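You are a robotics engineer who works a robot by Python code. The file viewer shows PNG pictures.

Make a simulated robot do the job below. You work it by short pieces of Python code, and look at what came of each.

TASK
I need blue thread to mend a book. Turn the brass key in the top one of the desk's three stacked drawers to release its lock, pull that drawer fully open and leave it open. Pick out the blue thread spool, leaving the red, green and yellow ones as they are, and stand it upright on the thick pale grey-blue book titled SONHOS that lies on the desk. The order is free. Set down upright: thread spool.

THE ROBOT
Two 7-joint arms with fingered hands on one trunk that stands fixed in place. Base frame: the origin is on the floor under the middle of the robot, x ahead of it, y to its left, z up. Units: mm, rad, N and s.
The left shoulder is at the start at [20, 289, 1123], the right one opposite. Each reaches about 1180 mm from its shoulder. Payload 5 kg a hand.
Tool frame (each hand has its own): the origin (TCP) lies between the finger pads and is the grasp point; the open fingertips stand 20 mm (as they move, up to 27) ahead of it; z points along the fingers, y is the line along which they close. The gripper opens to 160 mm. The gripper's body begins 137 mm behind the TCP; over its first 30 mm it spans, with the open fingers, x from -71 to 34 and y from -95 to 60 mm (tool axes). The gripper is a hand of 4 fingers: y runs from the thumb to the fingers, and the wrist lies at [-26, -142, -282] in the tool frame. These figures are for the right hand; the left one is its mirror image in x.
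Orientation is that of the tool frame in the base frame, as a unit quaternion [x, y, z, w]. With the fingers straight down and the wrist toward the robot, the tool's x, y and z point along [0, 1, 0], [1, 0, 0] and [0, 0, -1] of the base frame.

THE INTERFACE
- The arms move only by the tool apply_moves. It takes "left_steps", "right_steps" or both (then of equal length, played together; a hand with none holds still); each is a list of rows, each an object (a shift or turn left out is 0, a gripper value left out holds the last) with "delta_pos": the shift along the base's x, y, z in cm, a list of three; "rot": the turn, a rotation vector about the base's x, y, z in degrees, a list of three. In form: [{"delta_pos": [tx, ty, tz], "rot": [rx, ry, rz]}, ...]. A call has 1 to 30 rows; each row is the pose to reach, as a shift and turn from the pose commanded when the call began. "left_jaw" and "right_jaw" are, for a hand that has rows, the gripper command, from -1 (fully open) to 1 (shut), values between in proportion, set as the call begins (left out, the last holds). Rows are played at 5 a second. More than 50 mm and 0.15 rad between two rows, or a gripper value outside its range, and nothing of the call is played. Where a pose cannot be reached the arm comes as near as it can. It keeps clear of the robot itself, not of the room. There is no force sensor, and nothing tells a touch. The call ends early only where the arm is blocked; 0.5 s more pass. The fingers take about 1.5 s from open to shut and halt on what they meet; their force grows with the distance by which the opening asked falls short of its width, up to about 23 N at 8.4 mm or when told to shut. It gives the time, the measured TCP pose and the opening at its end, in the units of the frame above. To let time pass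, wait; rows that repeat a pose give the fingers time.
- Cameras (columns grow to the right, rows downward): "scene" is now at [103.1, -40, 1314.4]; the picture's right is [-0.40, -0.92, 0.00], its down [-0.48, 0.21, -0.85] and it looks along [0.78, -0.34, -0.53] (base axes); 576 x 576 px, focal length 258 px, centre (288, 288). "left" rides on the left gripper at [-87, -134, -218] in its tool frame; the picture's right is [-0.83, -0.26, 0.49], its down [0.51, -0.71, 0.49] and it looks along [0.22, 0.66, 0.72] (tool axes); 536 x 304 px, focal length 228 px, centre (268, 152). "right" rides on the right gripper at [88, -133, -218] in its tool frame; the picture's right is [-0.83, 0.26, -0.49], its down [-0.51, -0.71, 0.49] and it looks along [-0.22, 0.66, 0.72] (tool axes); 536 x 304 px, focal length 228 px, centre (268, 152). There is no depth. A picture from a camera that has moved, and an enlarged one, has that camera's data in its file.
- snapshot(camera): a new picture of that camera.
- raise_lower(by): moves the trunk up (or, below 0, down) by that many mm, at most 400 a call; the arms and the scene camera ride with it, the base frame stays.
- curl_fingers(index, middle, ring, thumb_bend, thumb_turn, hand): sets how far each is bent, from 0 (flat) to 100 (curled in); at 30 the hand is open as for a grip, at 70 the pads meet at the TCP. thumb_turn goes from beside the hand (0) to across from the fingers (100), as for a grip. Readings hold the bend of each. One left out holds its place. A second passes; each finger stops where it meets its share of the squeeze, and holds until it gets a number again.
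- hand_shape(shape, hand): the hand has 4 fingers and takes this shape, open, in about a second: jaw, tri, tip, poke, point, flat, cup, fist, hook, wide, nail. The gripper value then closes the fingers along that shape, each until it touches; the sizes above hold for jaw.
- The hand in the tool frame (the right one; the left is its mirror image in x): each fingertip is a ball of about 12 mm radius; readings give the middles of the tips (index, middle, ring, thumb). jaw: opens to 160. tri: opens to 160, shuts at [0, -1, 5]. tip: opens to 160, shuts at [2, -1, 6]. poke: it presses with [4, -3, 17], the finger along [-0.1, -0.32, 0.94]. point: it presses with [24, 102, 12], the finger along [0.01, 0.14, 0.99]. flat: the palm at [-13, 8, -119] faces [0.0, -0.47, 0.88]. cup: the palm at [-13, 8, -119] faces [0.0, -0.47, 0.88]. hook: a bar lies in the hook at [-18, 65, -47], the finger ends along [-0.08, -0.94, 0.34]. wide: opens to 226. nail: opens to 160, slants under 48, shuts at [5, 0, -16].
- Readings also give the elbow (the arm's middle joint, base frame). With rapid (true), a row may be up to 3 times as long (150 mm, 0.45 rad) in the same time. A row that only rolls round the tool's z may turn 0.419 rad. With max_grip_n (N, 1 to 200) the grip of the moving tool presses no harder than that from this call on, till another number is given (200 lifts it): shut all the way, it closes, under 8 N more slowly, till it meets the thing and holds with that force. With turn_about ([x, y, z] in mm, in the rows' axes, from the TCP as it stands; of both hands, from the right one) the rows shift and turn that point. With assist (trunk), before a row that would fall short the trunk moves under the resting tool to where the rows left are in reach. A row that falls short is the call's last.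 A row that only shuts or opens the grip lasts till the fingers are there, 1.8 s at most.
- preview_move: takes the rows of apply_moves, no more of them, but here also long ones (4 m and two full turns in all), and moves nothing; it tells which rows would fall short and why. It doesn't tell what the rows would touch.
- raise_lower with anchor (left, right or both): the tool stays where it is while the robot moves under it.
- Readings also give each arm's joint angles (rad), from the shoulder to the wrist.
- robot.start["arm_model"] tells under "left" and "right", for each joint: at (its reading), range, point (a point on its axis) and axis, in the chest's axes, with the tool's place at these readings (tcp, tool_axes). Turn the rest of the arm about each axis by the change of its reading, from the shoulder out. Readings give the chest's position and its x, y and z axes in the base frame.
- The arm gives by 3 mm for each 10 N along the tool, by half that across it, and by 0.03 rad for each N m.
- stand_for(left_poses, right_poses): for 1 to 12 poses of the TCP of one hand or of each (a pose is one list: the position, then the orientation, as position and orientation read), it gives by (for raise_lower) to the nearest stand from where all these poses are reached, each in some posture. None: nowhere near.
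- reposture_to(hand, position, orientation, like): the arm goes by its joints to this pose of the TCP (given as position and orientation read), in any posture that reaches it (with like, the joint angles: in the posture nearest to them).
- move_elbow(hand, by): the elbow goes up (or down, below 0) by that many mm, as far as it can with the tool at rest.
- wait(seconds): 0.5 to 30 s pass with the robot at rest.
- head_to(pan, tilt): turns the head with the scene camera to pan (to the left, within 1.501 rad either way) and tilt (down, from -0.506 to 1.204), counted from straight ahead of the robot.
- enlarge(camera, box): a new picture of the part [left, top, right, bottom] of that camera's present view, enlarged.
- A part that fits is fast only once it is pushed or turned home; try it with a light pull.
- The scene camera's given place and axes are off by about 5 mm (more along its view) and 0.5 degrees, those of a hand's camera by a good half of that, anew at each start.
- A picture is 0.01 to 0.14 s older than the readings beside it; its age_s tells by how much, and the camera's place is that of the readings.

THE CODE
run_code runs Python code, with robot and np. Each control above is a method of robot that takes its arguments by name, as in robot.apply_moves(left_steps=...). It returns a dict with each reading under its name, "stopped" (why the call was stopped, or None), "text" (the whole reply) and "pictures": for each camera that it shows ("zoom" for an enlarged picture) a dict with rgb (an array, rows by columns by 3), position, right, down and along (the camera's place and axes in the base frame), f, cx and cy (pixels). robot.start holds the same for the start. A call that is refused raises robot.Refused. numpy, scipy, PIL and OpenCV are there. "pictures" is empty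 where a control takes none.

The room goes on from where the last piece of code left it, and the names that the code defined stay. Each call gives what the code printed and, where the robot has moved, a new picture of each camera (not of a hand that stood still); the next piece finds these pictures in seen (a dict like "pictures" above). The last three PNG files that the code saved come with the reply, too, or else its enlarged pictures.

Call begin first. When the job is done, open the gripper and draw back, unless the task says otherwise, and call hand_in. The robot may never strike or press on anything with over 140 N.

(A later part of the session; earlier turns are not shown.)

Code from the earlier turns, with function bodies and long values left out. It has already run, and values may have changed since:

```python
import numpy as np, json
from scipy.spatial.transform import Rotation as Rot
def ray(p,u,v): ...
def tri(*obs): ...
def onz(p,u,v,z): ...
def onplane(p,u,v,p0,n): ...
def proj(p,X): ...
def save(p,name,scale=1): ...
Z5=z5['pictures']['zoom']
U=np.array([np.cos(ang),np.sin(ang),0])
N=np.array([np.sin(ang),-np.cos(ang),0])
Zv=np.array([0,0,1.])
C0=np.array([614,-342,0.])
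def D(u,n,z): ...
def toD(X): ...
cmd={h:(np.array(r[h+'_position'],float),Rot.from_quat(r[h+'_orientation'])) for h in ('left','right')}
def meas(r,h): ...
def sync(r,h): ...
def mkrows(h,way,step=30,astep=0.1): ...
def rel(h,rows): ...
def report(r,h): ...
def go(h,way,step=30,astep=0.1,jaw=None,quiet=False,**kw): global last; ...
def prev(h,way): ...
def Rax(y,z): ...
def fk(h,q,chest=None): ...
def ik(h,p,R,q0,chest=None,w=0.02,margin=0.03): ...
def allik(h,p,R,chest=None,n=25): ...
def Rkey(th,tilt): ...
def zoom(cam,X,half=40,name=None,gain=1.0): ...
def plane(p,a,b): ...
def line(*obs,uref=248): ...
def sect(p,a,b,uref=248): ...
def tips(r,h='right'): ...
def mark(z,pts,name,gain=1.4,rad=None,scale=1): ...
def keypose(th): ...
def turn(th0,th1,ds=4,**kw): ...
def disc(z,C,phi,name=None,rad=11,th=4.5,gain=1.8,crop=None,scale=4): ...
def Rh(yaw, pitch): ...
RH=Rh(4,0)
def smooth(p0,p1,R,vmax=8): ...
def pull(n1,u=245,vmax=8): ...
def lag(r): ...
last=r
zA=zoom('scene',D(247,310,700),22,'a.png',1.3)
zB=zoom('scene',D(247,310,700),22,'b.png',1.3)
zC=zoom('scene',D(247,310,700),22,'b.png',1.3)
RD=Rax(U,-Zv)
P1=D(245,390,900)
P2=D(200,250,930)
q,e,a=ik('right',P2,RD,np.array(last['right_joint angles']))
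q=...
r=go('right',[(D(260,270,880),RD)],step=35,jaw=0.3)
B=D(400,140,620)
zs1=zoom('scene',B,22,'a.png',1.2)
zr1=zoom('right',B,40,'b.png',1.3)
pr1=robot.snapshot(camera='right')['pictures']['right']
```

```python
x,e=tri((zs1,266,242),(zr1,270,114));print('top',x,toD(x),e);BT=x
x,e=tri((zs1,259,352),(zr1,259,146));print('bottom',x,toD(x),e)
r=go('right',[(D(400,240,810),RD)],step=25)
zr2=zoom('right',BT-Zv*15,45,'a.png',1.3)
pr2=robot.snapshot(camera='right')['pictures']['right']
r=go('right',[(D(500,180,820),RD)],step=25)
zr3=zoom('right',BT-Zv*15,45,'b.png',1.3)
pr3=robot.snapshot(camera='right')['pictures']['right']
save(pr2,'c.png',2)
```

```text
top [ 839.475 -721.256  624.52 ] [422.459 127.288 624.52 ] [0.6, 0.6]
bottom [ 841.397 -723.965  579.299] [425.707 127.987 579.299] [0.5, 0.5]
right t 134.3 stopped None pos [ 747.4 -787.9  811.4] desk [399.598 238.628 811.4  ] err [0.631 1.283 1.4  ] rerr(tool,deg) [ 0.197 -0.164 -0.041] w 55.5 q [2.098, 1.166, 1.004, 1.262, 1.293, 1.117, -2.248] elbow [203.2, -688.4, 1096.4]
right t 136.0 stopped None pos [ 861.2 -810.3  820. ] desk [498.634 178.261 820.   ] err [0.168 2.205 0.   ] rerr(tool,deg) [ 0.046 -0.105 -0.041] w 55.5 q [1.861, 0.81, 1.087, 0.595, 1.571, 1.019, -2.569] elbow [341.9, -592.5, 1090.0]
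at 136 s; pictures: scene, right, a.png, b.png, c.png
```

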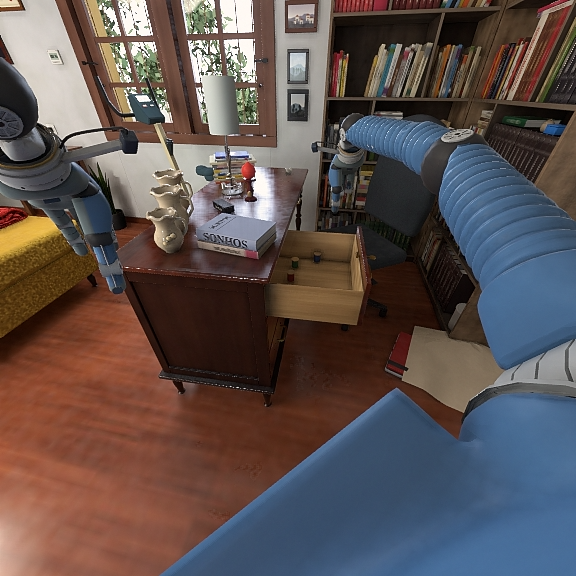

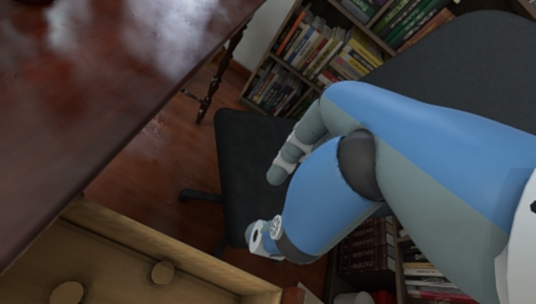

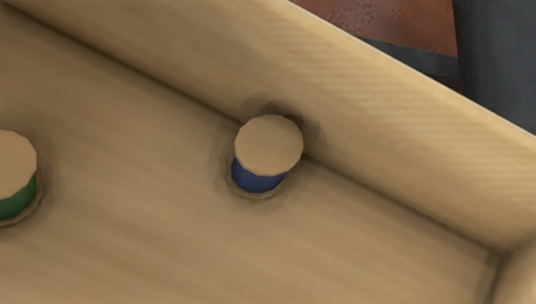

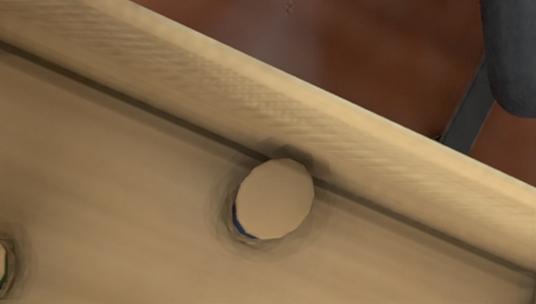

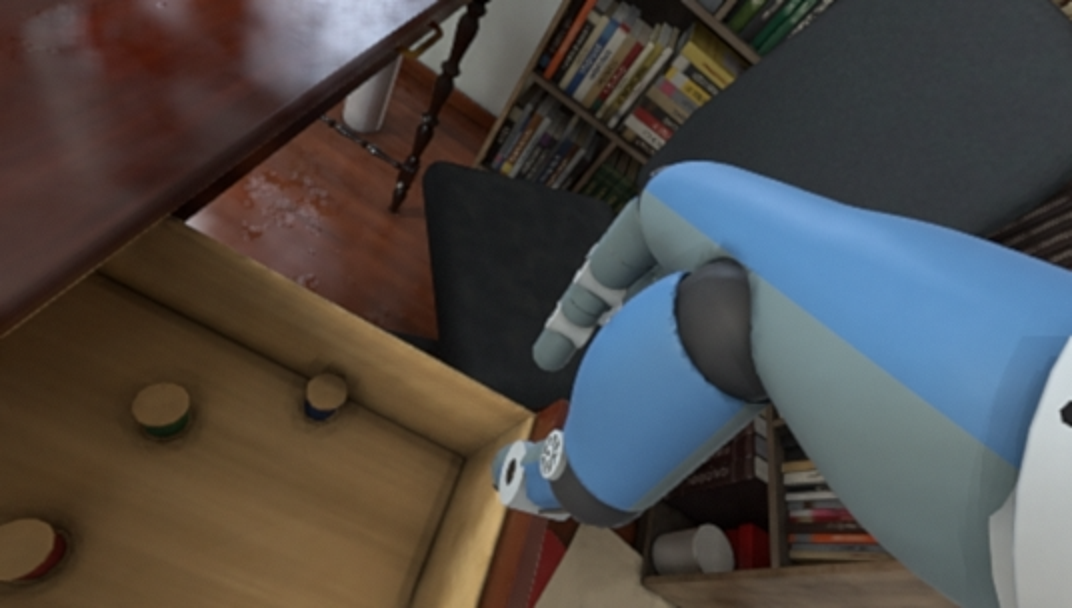

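```python
x,e=tri((zr1,270,114),(zr2,269,145),(zr3,275,198));print('top hand',x,toD(x),e);BT=x
x,e=tri((zr1,270,114),(zr2,269,145),(zr3,275,198),(zs1,266,242));print('top all',x,toD(x),e)
print('diam',np.linalg.norm(onz(zr2,235,148,BT[2])-onz(zr2,303,143,BT[2])),np.linalg.norm(onz(zs1,219,241,BT[2])-onz(zs1,313,245,BT[2])))
def lineN(*obs,nref=128):
    Ns=np.array([plane(*o)[0] for o in obs]);ds=np.array([plane(*o)[1] for o in obs])
    x=np.linalg.lstsq(np.vstack([Ns,N*10]),np.r_[ds,10*(nref+C0@N)],rcond=None)[0]
    return toD(x),Ns@x-ds
print('wall foot',lineN((zr1,(75,15),(460,231)),(zr2,(0,4),(497,254)),(zr3,(0,42),(530,270)),(zs1,(30,306),(570,346))))
print('wall rim outer',lineN((zr1,(328,0),(535,126)),(zr2,(287,0),(535,135)),(zr3,(130,0),(535,186))))
print('front inner corner',toD(tri((zr1,464,233),(zr2,500,256))[0]))
x,e=tri((zr1,55,109),(pr2,80.5,202),(pr3,67,294));print('green',toD(x),e);GT=x
x,e=tri((pr1,82,185),(pr2,12,275));print('red',toD(x),e);RT=x
print('yellow',toD(onz(pr1,4,175,BT[2])))
for z_ in (578,582,586): print(z_,toD(onz(zs1,258,376,z_)),toD(onz(zr1,258,168,z_)),toD(onz(zr2,257,199,z_)))
```

```text
top hand [ 837.889 -718.867  628.629] [419.676 126.598 628.629] [0.6, 1.4, 0.8]
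top all [ 838.285 -719.612  626.077] [420.471 126.88  626.077] [1.0, 1.7, 0.5, 1.1]
diam 31.31466684016693 31.20299097323606
wall foot (array([440.554, 128.   , 582.188]), array([ 1.279, -1.252,  0.232, -0.297]))
wall rim outer (array([446.775, 128.   , 715.477]), array([ 0.344, -0.554,  0.225]))
front inner corner [437.648 270.408 586.563]
green [360.603  34.567 622.938] [1.0, 1.7, 0.8]
red [259.556  33.29  628.311] [1.5, 1.5]
yellow [224.908 -59.434 628.629]
578 [412.087 128.919 578.   ] [412.229 134.742 578.   ] [408.826 132.745 578.   ]
582 [405.674 129.    582.   ] [410.034 135.106 582.   ] [407.572 132.91  582.   ]
586 [399.261 129.081 586.   ] [407.839 135.47  586.   ] [406.318 133.076 586.   ]
at 136 s; pictures: none, as the robot has not moved
```

```python
r=go('right',[(D(380,180,860),RD)],step=30)
for i,t in ((62,46),(66,50),(70,54),(72,57),(74,60),(76,62),(78,64),(81,66)):
    r=robot.curl_fingers(index=i,thumb_bend=t,hand='right');last=r
    print(i,t,r['right_fingertips'],r['right_bend'],r['right_width'])
```

```text
right t 137.8 stopped None pos [ 773.7 -731.8  860.7] desk [381.088 179.499 860.7  ] err [ 1.141 -0.366  0.7  ] rerr(tool,deg) [ 0.     0.    -0.041] w 55.5 q [2.154, 1.077, 1.002, 1.274, 1.314, 1.196, -2.182] elbow [228.6, -669.9, 1127.0]
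62 46 [[9.3, 28.6, 6.0], [-15.4, -6.2, -73.8], [-44.7, -10.7, -86.6], [-3.0, -60.8, 5.0]] [62.0, 93.0, 95.0, 49.0, 100.0] 75.4
66 50 [[10.1, 20.1, 6.3], [-15.4, -6.2, -73.8], [-44.7, -10.7, -86.6], [-2.4, -54.8, 5.4]] [66.0, 93.0, 95.0, 53.0, 100.0] 59.9
70 54 [[11.1, 11.4, 6.4], [-15.4, -6.2, -73.8], [-44.7, -10.7, -86.6], [-0.6, -45.9, 4.7]] [70.0, 93.0, 95.0, 57.0, 100.0] 44.3
72 57 [[10.1, 4.6, 2.9], [-15.4, -6.2, -73.8], [-44.7, -10.7, -86.6], [0.3, -41.4, 3.4]] [72.0, 93.0, 95.0, 57.0, 100.0] 32.7
74 60 [[10.4, -1.8, -1.1], [-15.4, -6.2, -73.8], [-44.7, -10.7, -86.6], [0.9, -34.4, 4.8]] [74.0, 93.0, 95.0, 60.0, 100.0] 18.5
76 62 [[9.9, -8.0, -9.3], [-15.4, -6.2, -73.8], [-44.7, -10.7, -86.6], [0.4, -29.9, 4.9]] [76.0, 93.0, 95.0, 62.0, 100.0] 12.5
78 64 [[10.8, -11.2, -13.2], [-15.4, -6.2, -73.8], [-44.7, -10.7, -86.6], [1.4, -29.5, 3.6]] [77.0, 93.0, 95.0, 64.0, 100.0] 11.7
81 66 [[10.1, -12.0, -16.2], [-15.4, -6.2, -73.8], [-44.7, -10.7, -86.6], [2.7, -26.6, 6.1]] [78.0, 93.0, 95.0, 42.0, 100.0] 12.7
at 147 s; pictures: scene, right
```

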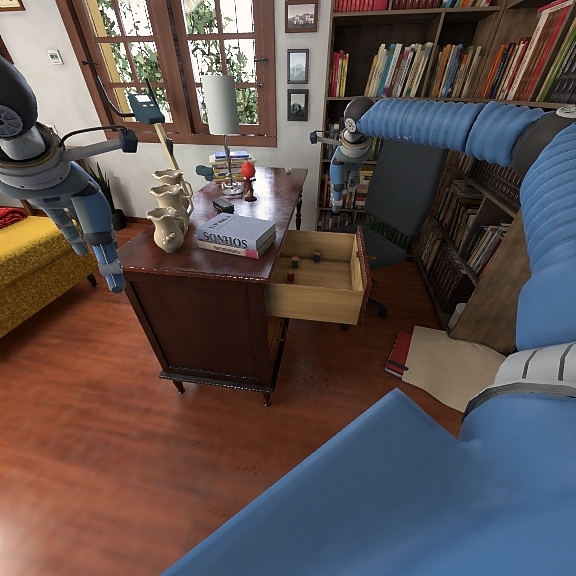

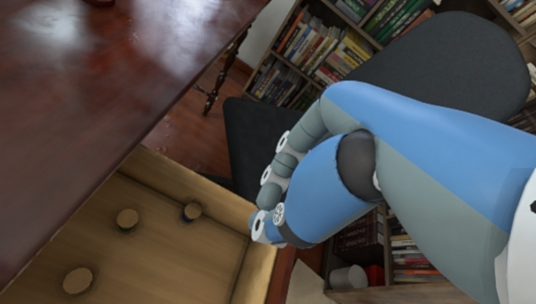

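```python
r=robot.hand_shape(shape='tip',hand='right')
r=go('right',[(D(180,60,930),RD)],step=30,jaw=0.35)
print(r['right_fingertips'],r['right_width'])
BK=np.array([870,-380,828.])
zb1=zoom('scene',BK,48,'a.png',1.0)
zb2=zoom('right',BK,90,'b.png',1.0)
zb3=zoom('left',BK,80,'c.png',1.0)
```

```text
right t 150.7 stopped None pos [ 704.8 -508.5  929.3] desk [179.431  61.413 929.3  ] err [-1.375 -0.657 -0.7  ] rerr(tool,deg) [-0.315 -0.138  0.11 ] w 53.5 q [2.314, 1.004, 1.042, 1.749, 1.316, 1.506, -1.745] elbow [227.0, -650.0, 1182.8]
[[1.0, 37.9, 6.0], [-15.5, -6.5, -73.7], [-44.7, -10.7, -86.6], [-0.3, -38.9, 3.9]] 53.5
at 151 s; pictures: scene, right, a.png, b.png, c.png
```

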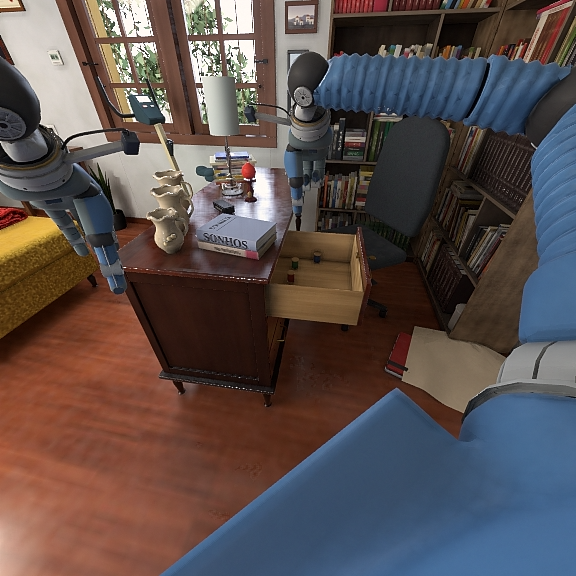

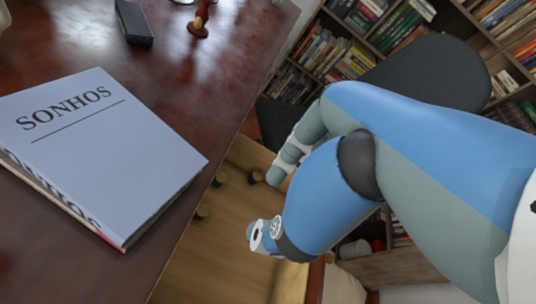

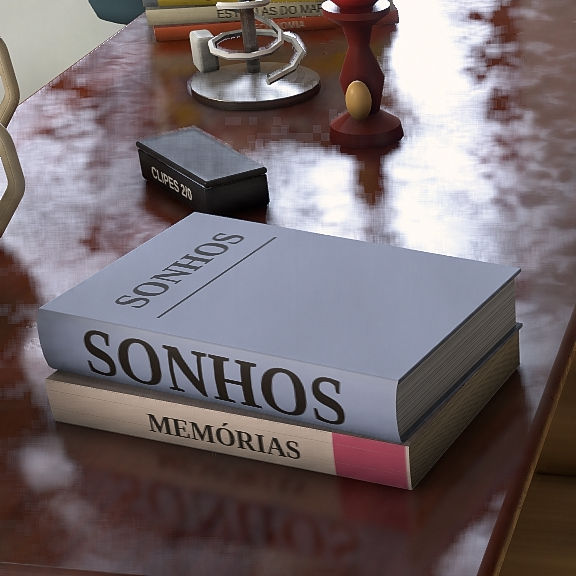

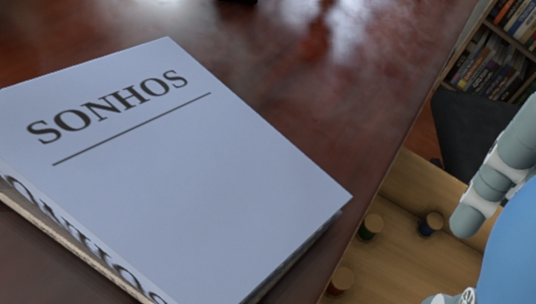

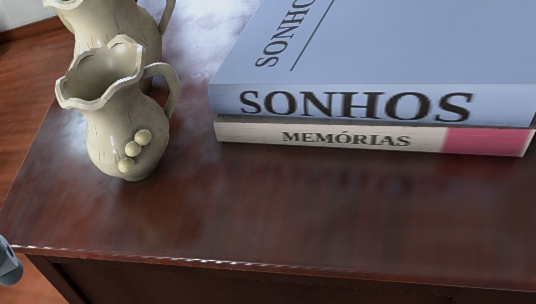

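```python
for nm,obs in dict(farback=[(zb1,192,212),(zb2,168,36.5),(Z5,217,143)],farfront=[(zb1,521,269),(zb2,353,196),(Z5,510,232)],
                   rule0=[(zb1,157,317),(zb2,52,165),(zb3,291,70),(Z5,177,255)],rule1=[(zb1,276,237),(zb2,211,93),(Z5,287,177)]).items():
    x,e=tri(*obs);print(nm,x,toD(x),e)
print(toD(onz(zb1,398,380,829)),toD(onz(zb1,40,308,829)))
def Rg(t,pitch,phi=0):
    phi=np.radians(phi);y=N*np.cos(phi)+U*np.sin(phi);x0=U*np.cos(phi)-N*np.sin(phi)
    z=-Zv*np.cos(np.radians(t))+x0*np.sin(np.radians(t))
    R=Rax(y,z)
    # pitch about the horizontal x0 axis: top of the hand toward +y
    return Rot.from_rotvec(np.cross(Zv,y)*np.radians(pitch))*R
RG=Rg(22,7)
TIPG=np.array([0.6,-0.5,5.2])
S=D(420.3,127,613.5)
PG=S-RG.apply(TIPG)
for nm,v in dict(wrist=[-26,-142,-282],cam=[88,-133,-218],idx=[1,26,6.2],thumb=[0,-27,4.3],mid=[-15.5,-6.5,-74],ring=[-45,-11,-87],dip=[16,55,0],pip=[20,76,-47],mcp=[39,60,-100],body=[34,-95,-137]).items():
    print(nm,toD(PG+RG.apply(v)))
q=np.array(last['right_joint angles'])
for dz in (250,200,150,100,50,0):
    q,e,a=ik('right',PG+Zv*dz-U*(20 if dz else 0),RG,q);print(dz,q,round(e,1),round(a,3),toD(fk('right',q)[2][3]).round())
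prev('right',[(PG+Zv*250-U*60,RG),(PG+Zv*150-U*30,RG),(PG+Zv*60-U*10,RG),(PG,RG)])
```

```text
farback [ 993.337 -375.396  833.34 ] [ 302.239 -231.654  833.34 ] [0.9, 0.3, 1.1]
farfront [ 810.596 -498.332  831.897] [250.562 -17.558 831.897] [0.1, 0.4, 0.4]
rule0 [ 865.113 -299.01   834.14 ] [ 156.096 -201.345  834.14 ] [1.4, 2.2, 4.5, 1.7]
rule1 [ 928.895 -400.142  833.415] [ 271.445 -169.874  833.415] [0.4, 0.4, 0.3]
[112.344 -56.473 829.   ] [ 166.808 -272.298  829.   ]
wrist [288.05   17.793 885.157]
cam [417.724  24.698 867.549]
idx [421.045 153.208 609.499]
thumb [419.407 100.772 617.335]
mid [375.703 129.259 681.131]
ring [343.482 124.915 682.674]
dip [432.631 183.377 617.248]
pip [418.733 209.714 659.428]
mcp [416.495 200.689 717.217]
body [397.999  50.797 768.298]
250 [ 1.915  0.617  1.032  0.747  1.389  1.712 -0.668] 0.0 0.0 [ -45.  289. 1126.]
200 [ 1.864  0.638  1.029  0.791  1.387  1.665 -0.61 ] 0.0 0.0 [ -39.  295. 1106.]
150 [ 1.806  0.648  1.026  0.812  1.385  1.615 -0.564] 0.0 0.0 [ -35.  296. 1084.]
100 [ 1.742  0.646  1.023  0.81   1.383  1.561 -0.528] 0.0 0.0 [ -32.  293. 1060.]
50 [ 1.673  0.634  1.022  0.785  1.382  1.506 -0.502] 0.0 0.0 [ -31.  286. 1034.]
0 [ 1.553  0.548  1.039  0.563  1.404  1.426 -0.587] 0.0 0.0 [-40. 248. 989.]
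every row is in reach
right fingertips at the last pose, as now bent (base frame): [[813.0, -748.0, 608.0], [804.0, -691.0, 681.0], [783.0, -666.0, 683.0], [863.0, -690.0, 619.0]]
at 151 s; pictures: scene
```

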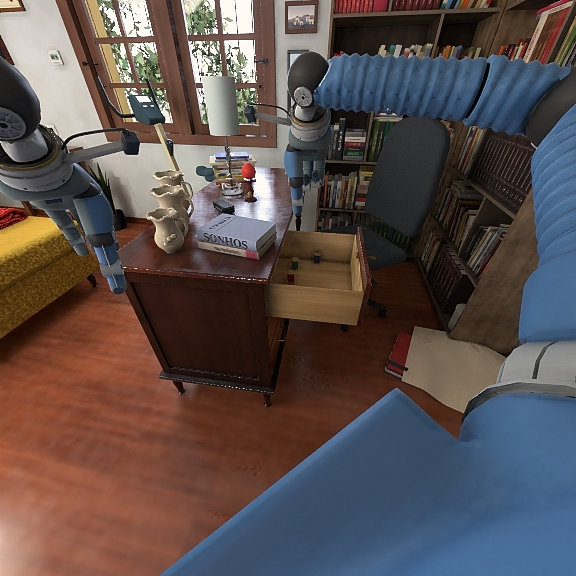

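```python
r=go('right',[(PG+Zv*260-U*80,RG)],step=30,jaw=0.38)
r=go('right',[(PG+Zv*130-U*30,RG)],step=25)
r=go('right',[(PG+Zv*70-U*15,RG)],step=15)
print(r['right_fingertips'],r['right_width']);T=tips(r);print([toD(t) for t in T])
BT=D(420.3,127,627)
zg1=zoom('scene',BT+Zv*30,36);mark(zg1,[T[0],T[3],BT],'a.png',rad=[12,12,15.7],gain=1.3)
zg2=zoom('right',BT+Zv*20,45);mark(zg2,[T[0],T[3],BT],'b.png',rad=[12,12,15.7],gain=1.5,scale=1.5)
```

```text
right t 154.8 stopped None pos [ 776.8 -662.8  877.3] desk [336.758 126.532 877.3  ] err [ 0.265  1.825 -0.701] rerr(tool,deg) [-0.076 -0.24   0.002] w 52.1 q [2.033, 0.742, 1.03, 1.108, 1.393, 1.813, -0.471] elbow [342.9, -568.5, 1152.9]
right t 156.7 stopped None pos [ 813.9 -697.   748.2] desk [387.216 126.683 748.2  ] err [0.501 1.404 0.199] rerr(tool,deg) [-0.034 -0.136  0.003] w 52.1 q [1.827, 0.686, 1.004, 0.92, 1.388, 1.613, -0.494] elbow [377.7, -550.4, 1089.5]
right t 159.0 stopped None pos [ 825.3 -708.   689.2] desk [403.053 127.091 689.2  ] err [0.842 0.538 1.199] rerr(tool,deg) [ 0.071 -0.178  0.026] w 52.1 q [1.728, 0.651, 0.998, 0.824, 1.395, 1.529, -0.504] elbow [392.6, -538.8, 1056.5]
[[1.3, 37.2, 6.7], [-15.5, -6.5, -73.7], [-44.7, -10.7, -86.6], [-0.3, -38.9, 3.9]] 52.1
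[array([406.752, 163.301, 678.925]), array([361.267, 128.36 , 752.18 ]), array([329.364, 124.331, 753.81 ]), array([404.222,  88.028, 690.288])]
at 159 s; pictures: scene, right, a.png, b.png
```

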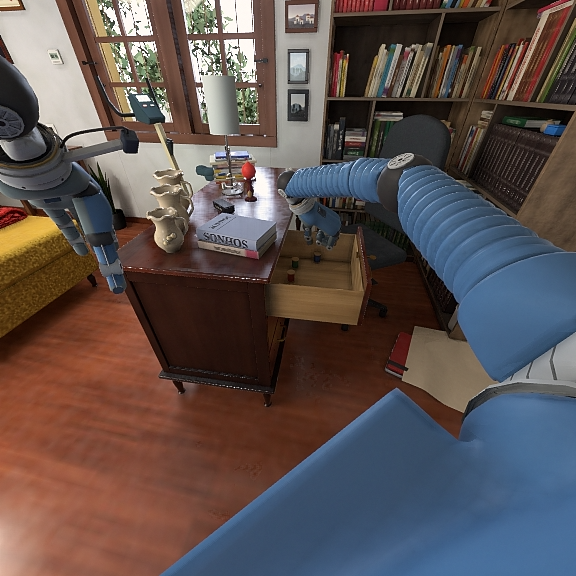

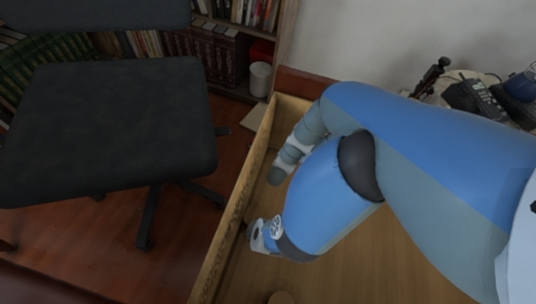

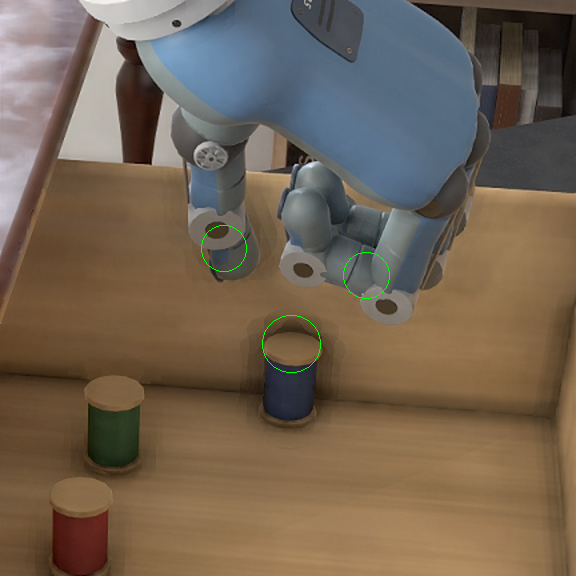

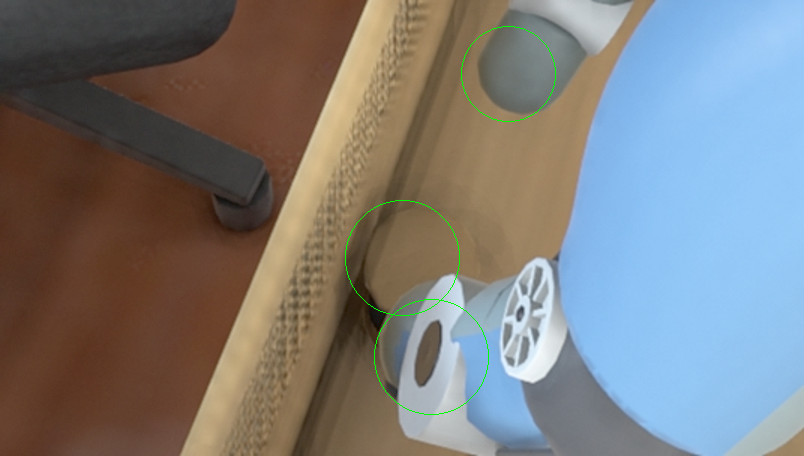

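```python
r=go('right',[(PG+Zv*38-U*6,RG)],step=10)
r=robot.wait(seconds=0.5);last=r
print(r['right_fingertips'],r['right_width']);T=tips(r);print([toD(t) for t in T])
zg1=zoom('scene',BT+Zv*10,24);mark(zg1,[T[0],T[3],BT],'a.png',rad=[12,12,15.7],gain=1.3)
zg2=zoom('right',BT+Zv*10,40);mark(zg2,[T[0],T[3],BT],'b.png',rad=[12,12,15.7],gain=1.0,scale=2)
zg3=zoom('scene',D(280,0,860),45,'c.png')
```

```text
right t 160.3 stopped None pos [ 830.8 -714.5  656.6] desk [411.499 128.168 656.6  ] err [-0.294  0.118  0.599] rerr(tool,deg) [-0.076 -0.24   0.002] w 52.1 q [1.669, 0.621, 1.002, 0.747, 1.401, 1.484, -0.524] elbow [401.8, -526.0, 1033.1]
[[1.3, 37.2, 6.7], [-15.5, -6.5, -73.7], [-44.7, -10.7, -86.6], [-0.3, -38.9, 3.9]] 52.1
[array([415.393, 164.619, 646.194]), array([369.872, 129.525, 719.354]), array([337.97 , 125.481, 720.954]), array([412.886,  89.324, 657.417])]
at 161 s; pictures: scene, right, a.png, b.png, c.png
```

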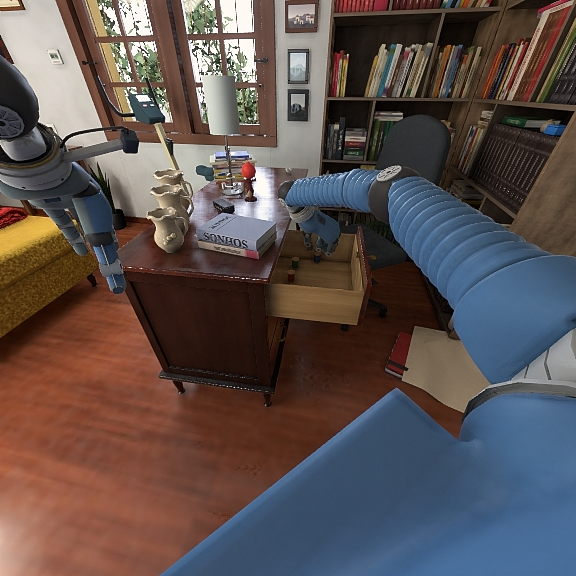

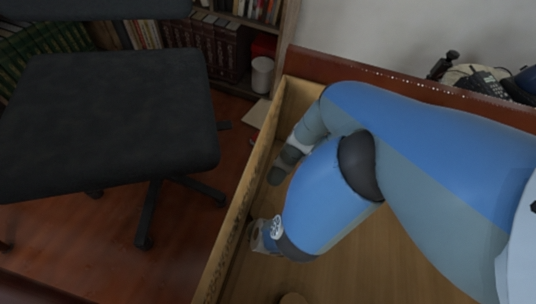

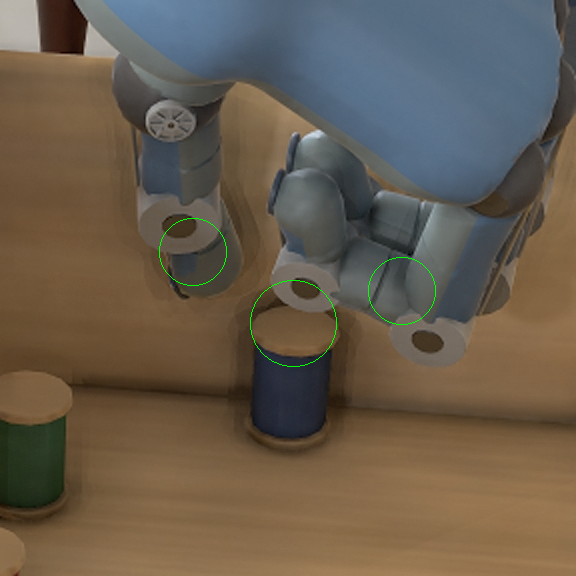

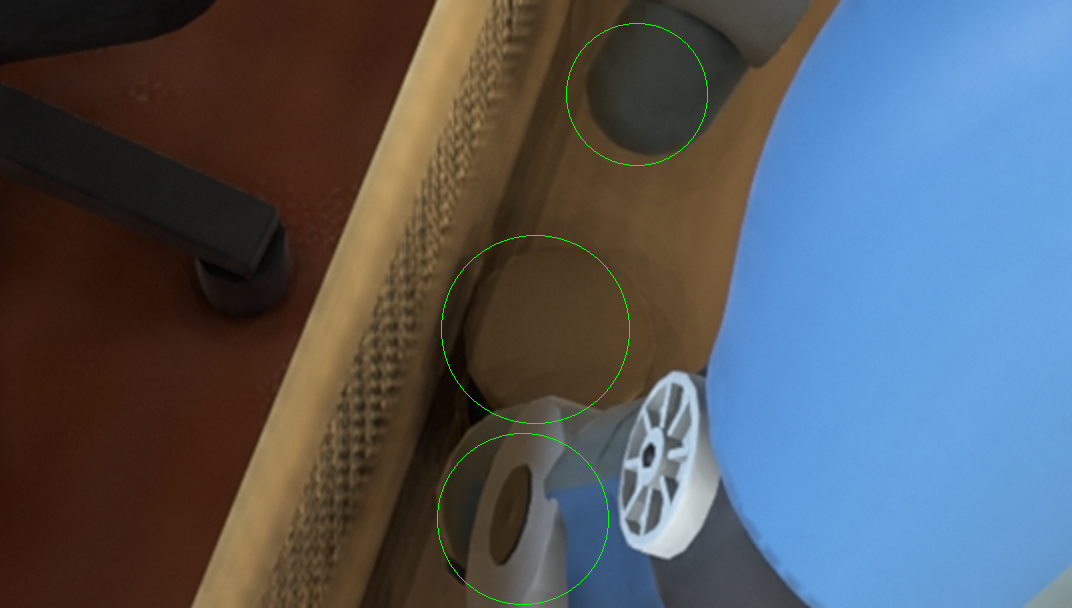

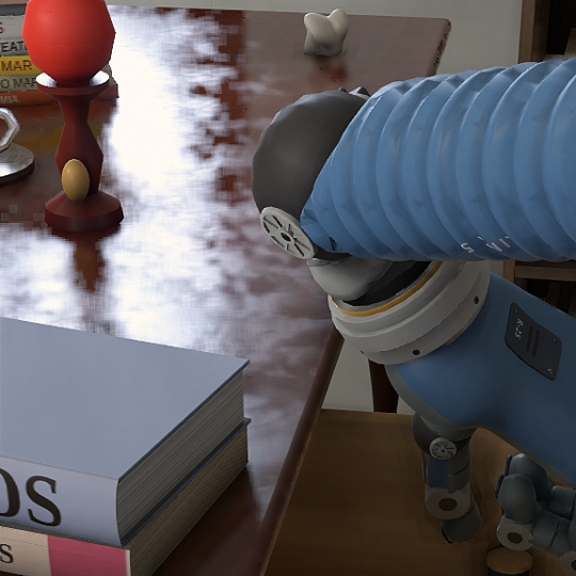

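```python
S=D(418.3,125,613.5);PG=S-RG.apply(TIPG)
r=go('right',[(PG+Zv*20-U*1,RG),(PG,RG)],step=7)
r=robot.wait(seconds=0.5);last=r
print(r['right_fingertips'],r['right_width']);T=tips(r);print([toD(t) for t in T])
zg1=zoom('scene',BT-Zv*5,20);mark(zg1,[T[0],T[3],BT],'a.png',rad=[12,12,15.7],gain=1.3)
zg2=zoom('right',BT,40);mark(zg2,[T[0],T[3],BT],'b.png',rad=[12,12,15.7],gain=1.2,scale=2)
zg3=zoom('scene',D(280,0,860),45,'c.png')
```

```text
right t 162.4 stopped None pos [ 836.4 -715.7  618.7] desk [416.439 125.269 618.7  ] err [1.006 0.146 0.699] rerr(tool,deg) [-0.034 -0.136  0.003] w 52.1 q [1.599, 0.585, 1.005, 0.66, 1.412, 1.435, -0.539] elbow [413.6, -511.2, 1005.6]
[[1.3, 37.2, 6.7], [-15.5, -6.5, -73.7], [-44.7, -10.7, -86.6], [-0.3, -38.9, 3.9]] 52.1
[array([420.198, 161.573, 608.594]), array([374.676, 126.479, 681.754]), array([342.774, 122.435, 683.354]), array([417.691,  86.278, 619.817])]
at 163 s; pictures: scene, right, a.png, b.png, c.png
```

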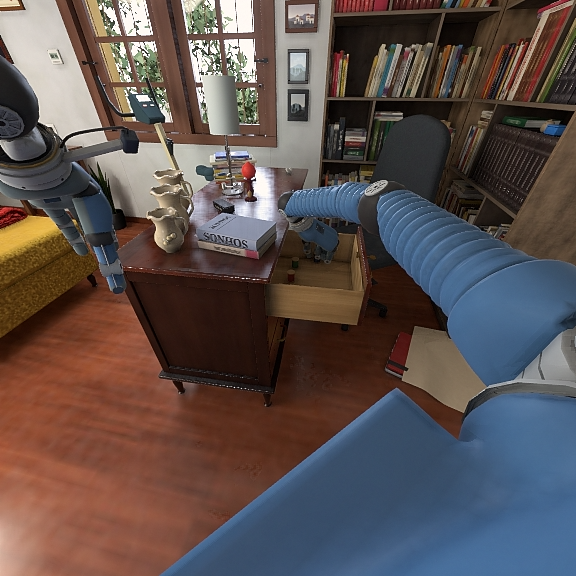

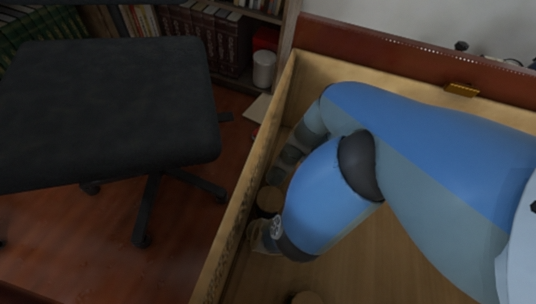

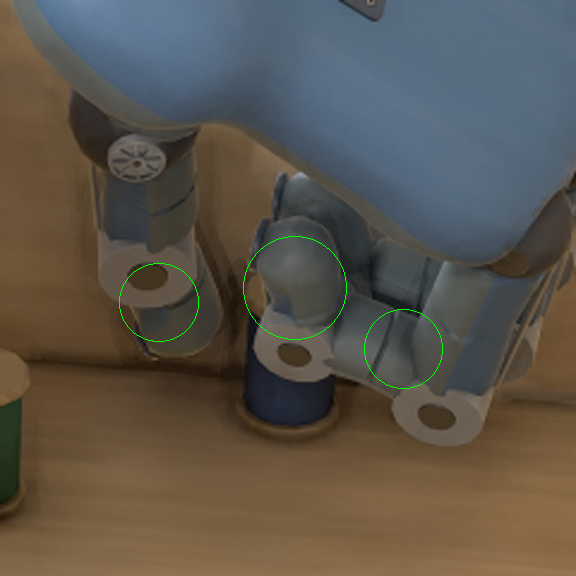

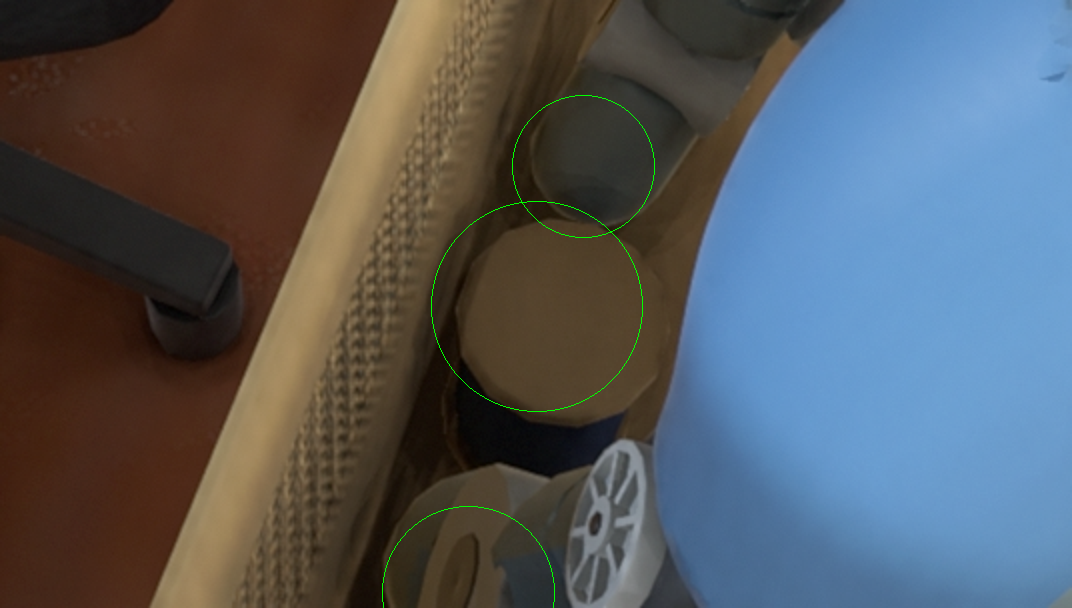

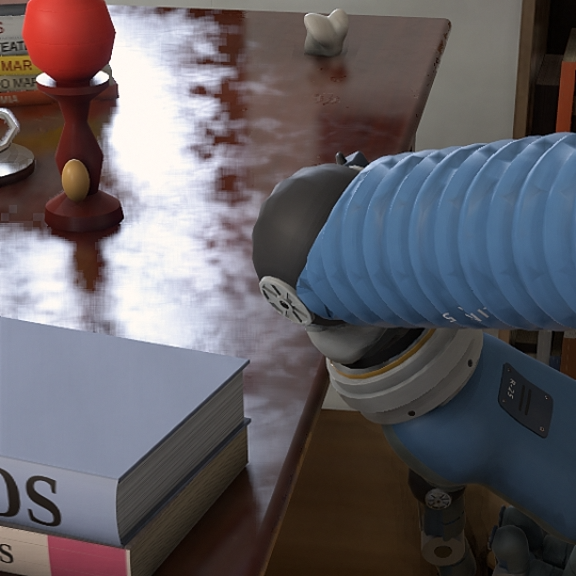

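```python
PG=PG-U*2.5
r=go('right',[(PG,RG)])
r=go('right',[(PG,RG)]*2,jaw=0.52,max_grip_n=6)
zg0=zoom('right',BT,40,'a.png',1.2)
r=go('right',[(PG,RG)]*4,jaw=1,max_grip_n=6)
r=robot.wait(seconds=0.8);last=r
print(r['right_fingertips'],r['right_width']);T=tips(r);print([toD(t) for t in T])
zg1=zoom('scene',BT-Zv*5,20,'b.png',1.3)
zg2=zoom('right',BT,40,'c.png',1.2)
```

```text
right t 163.6 stopped None pos [ 834.2 -714.2  619. ] desk [413.803 125.65  619.   ] err [ 0.649 -0.043  0.999] rerr(tool,deg) [-0.2    0.052 -0.041] w 52.1 q [1.602, 0.59, 1.004, 0.679, 1.408, 1.436, -0.527] elbow [408.8, -513.9, 1005.9]
right t 165.0 stopped None pos [ 834.1 -714.1  619. ] desk [413.662 125.643 619.   ] err [0.549 0.057 0.999] rerr(tool,deg) [-0.138 -0.094 -0.02 ] w 36.9 q [1.602, 0.59, 1.004, 0.677, 1.41, 1.436, -0.529] elbow [408.4, -513.8, 1008.4]
right t 167.1 stopped None pos [ 834.1 -714.1  619. ] desk [413.662 125.643 619.   ] err [0.549 0.057 0.999] rerr(tool,deg) [-0.138 -0.094 -0.02 ] w 23.1 q [1.602, 0.59, 1.004, 0.677, 1.41, 1.436, -0.529] elbow [408.4, -513.8, 1008.4]
[[1.8, 24.3, 6.1], [-14.8, -3.0, -92.7], [-44.6, -7.1, -103.9], [0.1, -24.3, 4.7]] 23.1
[array([417.661, 149.249, 611.143]), array([365.415, 132.331, 699.27 ]), array([333.59 , 128.155, 699.041]), array([415.59 , 101.076, 617.612])]
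at 168 s; pictures: scene, right, a.png, b.png, c.png
```

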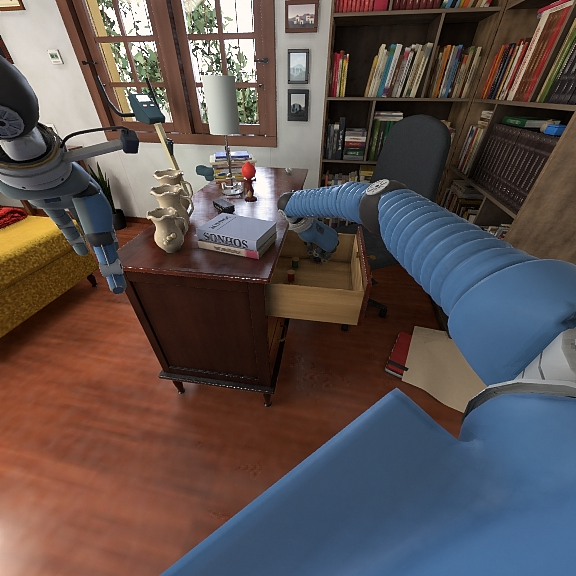

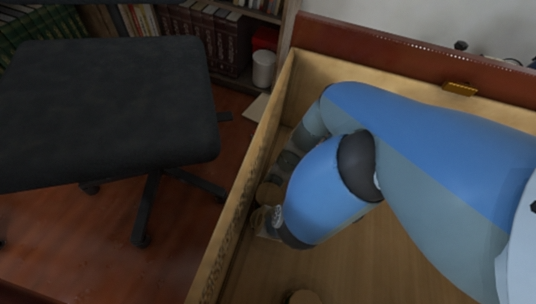

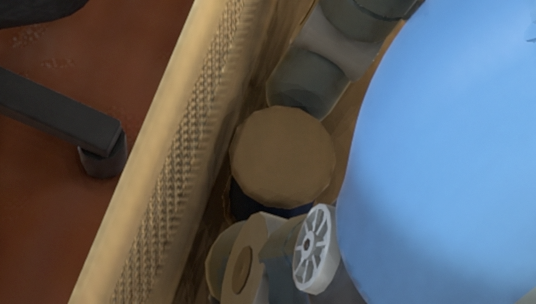

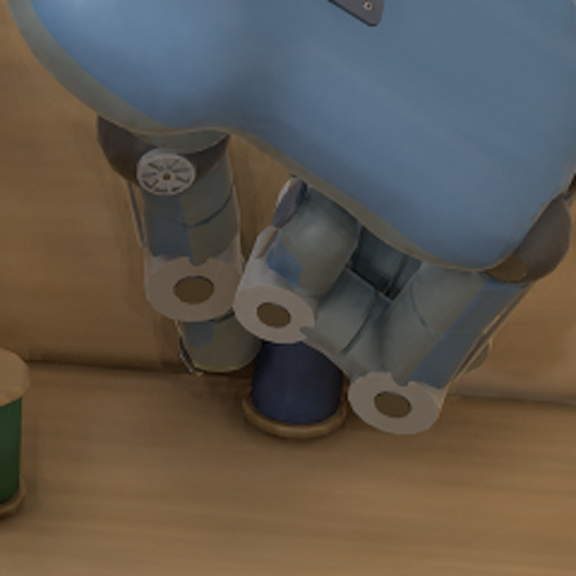

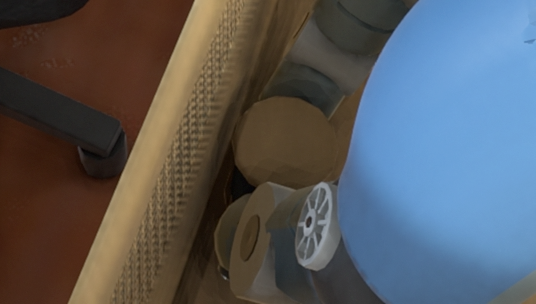

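```python
r=go('right',[(PG+Zv*10-U*2,RG),(PG+Zv*45-U*15,RG)],step=6)
print(r['right_fingertips'],r['right_width'])
zg1=zoom('scene',BT+Zv*25,24,'a.png',1.3)
zg2=zoom('right',BT+Zv*45-U*15,40,'b.png',1.2)
```

```text
right t 170.2 stopped None pos [ 822.4 -704.5  663.3] desk [398.55 126.47 663.3 ] err [-0.092 -0.477  0.299] rerr(tool,deg) [-0.138 -0.094 -0.02 ] w 23.1 q [1.702, 0.649, 0.991, 0.834, 1.396, 1.503, -0.475] elbow [391.0, -537.3, 1043.4]
[[1.8, 24.3, 6.1], [-14.8, -3.0, -92.7], [-44.6, -7.1, -103.9], [0.1, -24.3, 4.7]] 23.1
at 170 s; pictures: scene, right, a.png, b.png
```

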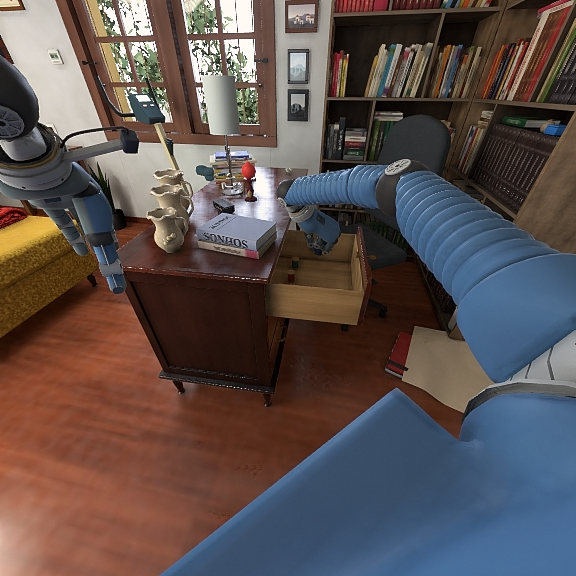

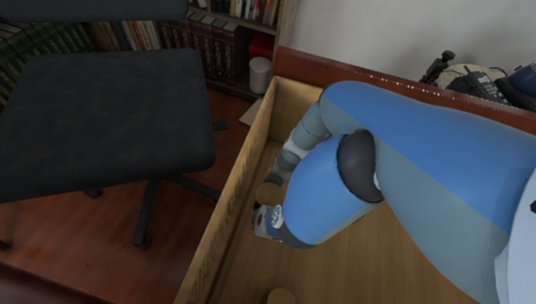

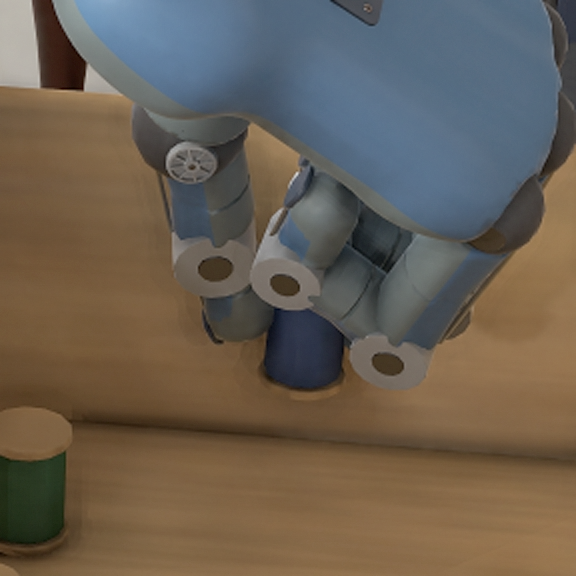

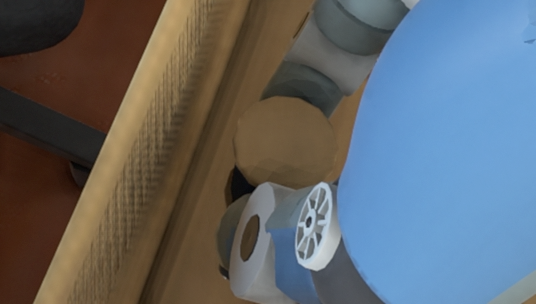

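```python
RP=Rot.from_rotvec(Zv*np.radians(60))*RG
SB=RG.inv().apply(D(416.6,126.5,582.5)-(PG+np.array([0.5,0,1.0])))   # spool's foot in the tool frame
print(SB)
GOAL=D(203,-140,833)
PP=GOAL-RP.apply(SB);print(PP,toD(PP))
prev('right',[(D(330,127,850),RG),(D(280,90,940),RG),(PP+Zv*70,RP),(PP,RP)])
r=go('right',[(D(370,127,760),RG),(D(330,127,850),RG),(D(280,90,940),RG)],step=16)
print(r['right_fingertips'],r['right_width'])
r=go('right',[(PP+Zv*70,RP)],step=16,astep=0.06)
r=go('right',[(PP+Zv*25,RP)],step=10)
print(r['right_fingertips'],r['right_width'])
p,R=meas(r,'right');F=p+R.apply(SB)
zp1=zoom('scene',F+Zv*15,24);mark(zp1,[F,F+Zv*44,GOAL],'a.png',gain=1.1)
zp2=zoom('left',F+Zv*15,26);mark(zp2,[F,F+Zv*44,GOAL],'b.png',gain=1.1,scale=1.5)
zp3=zoom('right',F+Zv*44,40,'c.png',1.2)
```

```text
[-10.814   5.224  34.603]
[ 855.215 -376.064  869.501] [ 200.856 -137.848  869.501]
every row is in reach
right fingertips at the last pose, as now bent (base frame): [[866.0, -396.0, 862.0], [811.0, -397.0, 950.0], [779.0, -402.0, 949.0], [850.0, -352.0, 868.0]]
right t 175.2 stopped None pos [ 759.7 -597.1  940.2] desk [279.764  89.646 940.2  ] err [0.065 0.42  0.2  ] rerr(tool,deg) [-0.138 -0.094 -0.02 ] w 21.4 q [2.243, 0.628, 0.796, 1.197, 1.634, 1.803, -0.389] elbow [329.5, -530.8, 1226.6]
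[[1.8, 24.3, 6.1], [-14.8, -3.0, -92.7], [-44.6, -7.1, -103.9], [1.5, -23.9, 4.8]] 21.4
right t 179.6 stopped None pos [ 854.7 -375.4  938.7] desk [ 200.027 -137.989  938.7  ] err [-0.515  0.664 -0.801] rerr(tool,deg) [-0.014 -0.119  0.064] w 22.2 q [2.241, 0.6, 0.937, 1.419, 1.503, 1.354, -1.009] elbow [336.4, -517.2, 1234.3]
right t 181.0 stopped None pos [ 856.3 -375.5  893.9] desk [ 201.275 -138.997  893.9  ] err [ 1.085  0.564 -0.601] rerr(tool,deg) [ 0.118 -0.113 -0.026] w 22.2 q [2.204, 0.613, 0.913, 1.461, 1.464, 1.307, -0.951] elbow [340.0, -523.6, 1222.1]
[[1.8, 24.3, 6.1], [-14.8, -3.0, -92.7], [-44.6, -7.1, -103.9], [1.5, -23.9, 4.8]] 22.2
at 181 s; pictures: scene, right, a.png, b.png, c.png
```

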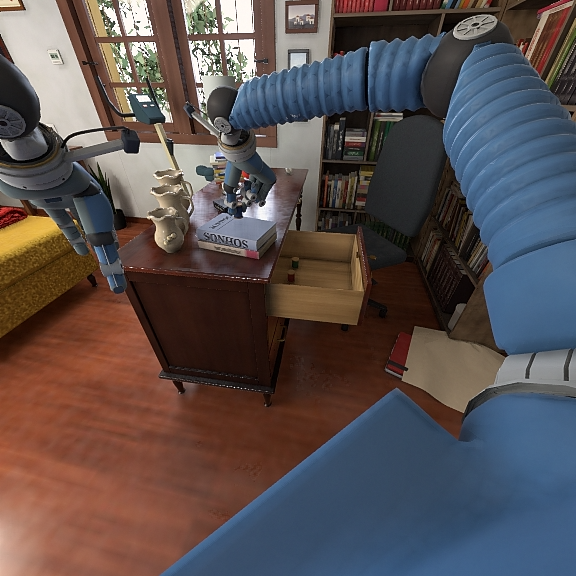

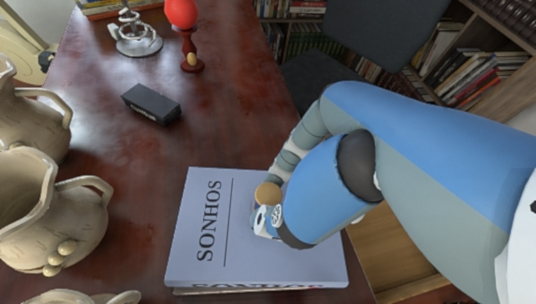

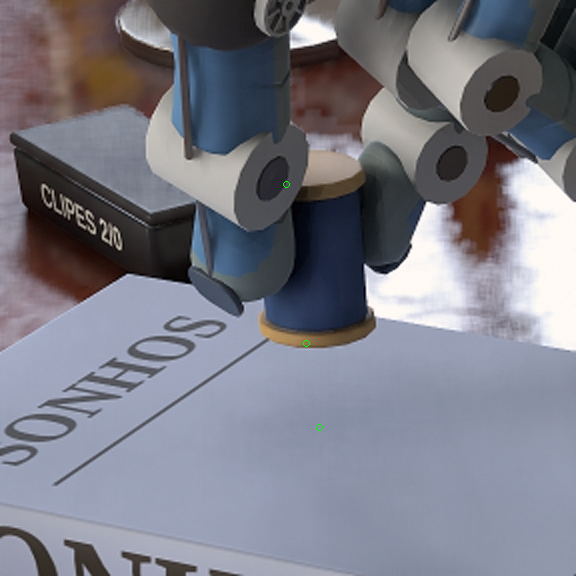

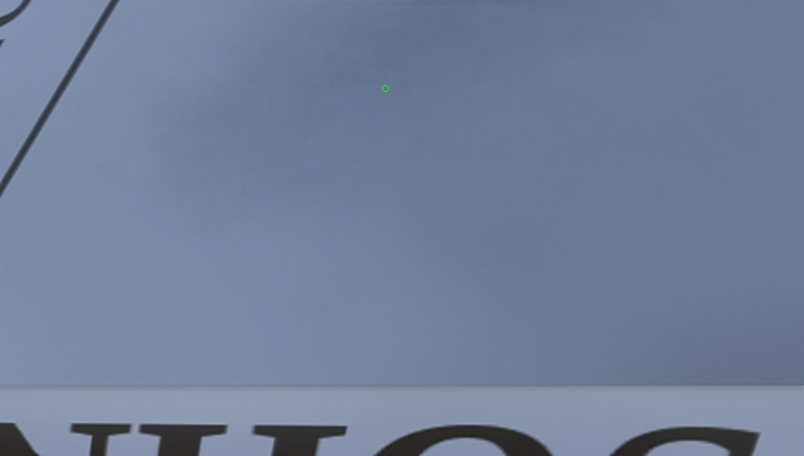

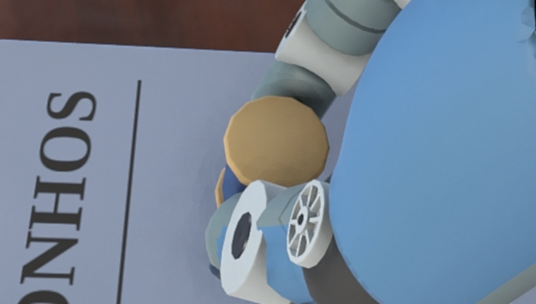

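```python
r=robot.wait(seconds=0.5);last=r;sync(r,'left')
pl,Rl=cmd['left']
r=go('left',[(pl+np.array([0,0,60.]),Rot.from_rotvec(np.array([-0.5,-0.86,0])*np.radians(12))*Rl)],step=20)
p,R=meas(r,'right');F=p+R.apply(SB)
zp1=zoom('scene',F+Zv*15,20);mark(zp1,[F,F+Zv*44,GOAL],'a.png',gain=1.1)
zp2=zoom('left',F+Zv*15,26);mark(zp2,[F,F+Zv*44,GOAL],'b.png',gain=1.1,scale=2)
zp3=zoom('right',F+Zv*44,30,'c.png',1.2)
```

```text
left t 183.5 stopped None pos [681.3  -3.9 972.9] desk [-178.798 -294.741  972.9  ] err [1.7 2.2 1.3] rerr(tool,deg) [ 0.017 -0.094  0.078] w 159.7 q [2.588, 0.253, 0.873, 1.892, 1.545, 0.822, -1.489] elbow [270.7, 374.8, 1377.2]
at 184 s; pictures: scene, left, a.png, b.png, c.png
```

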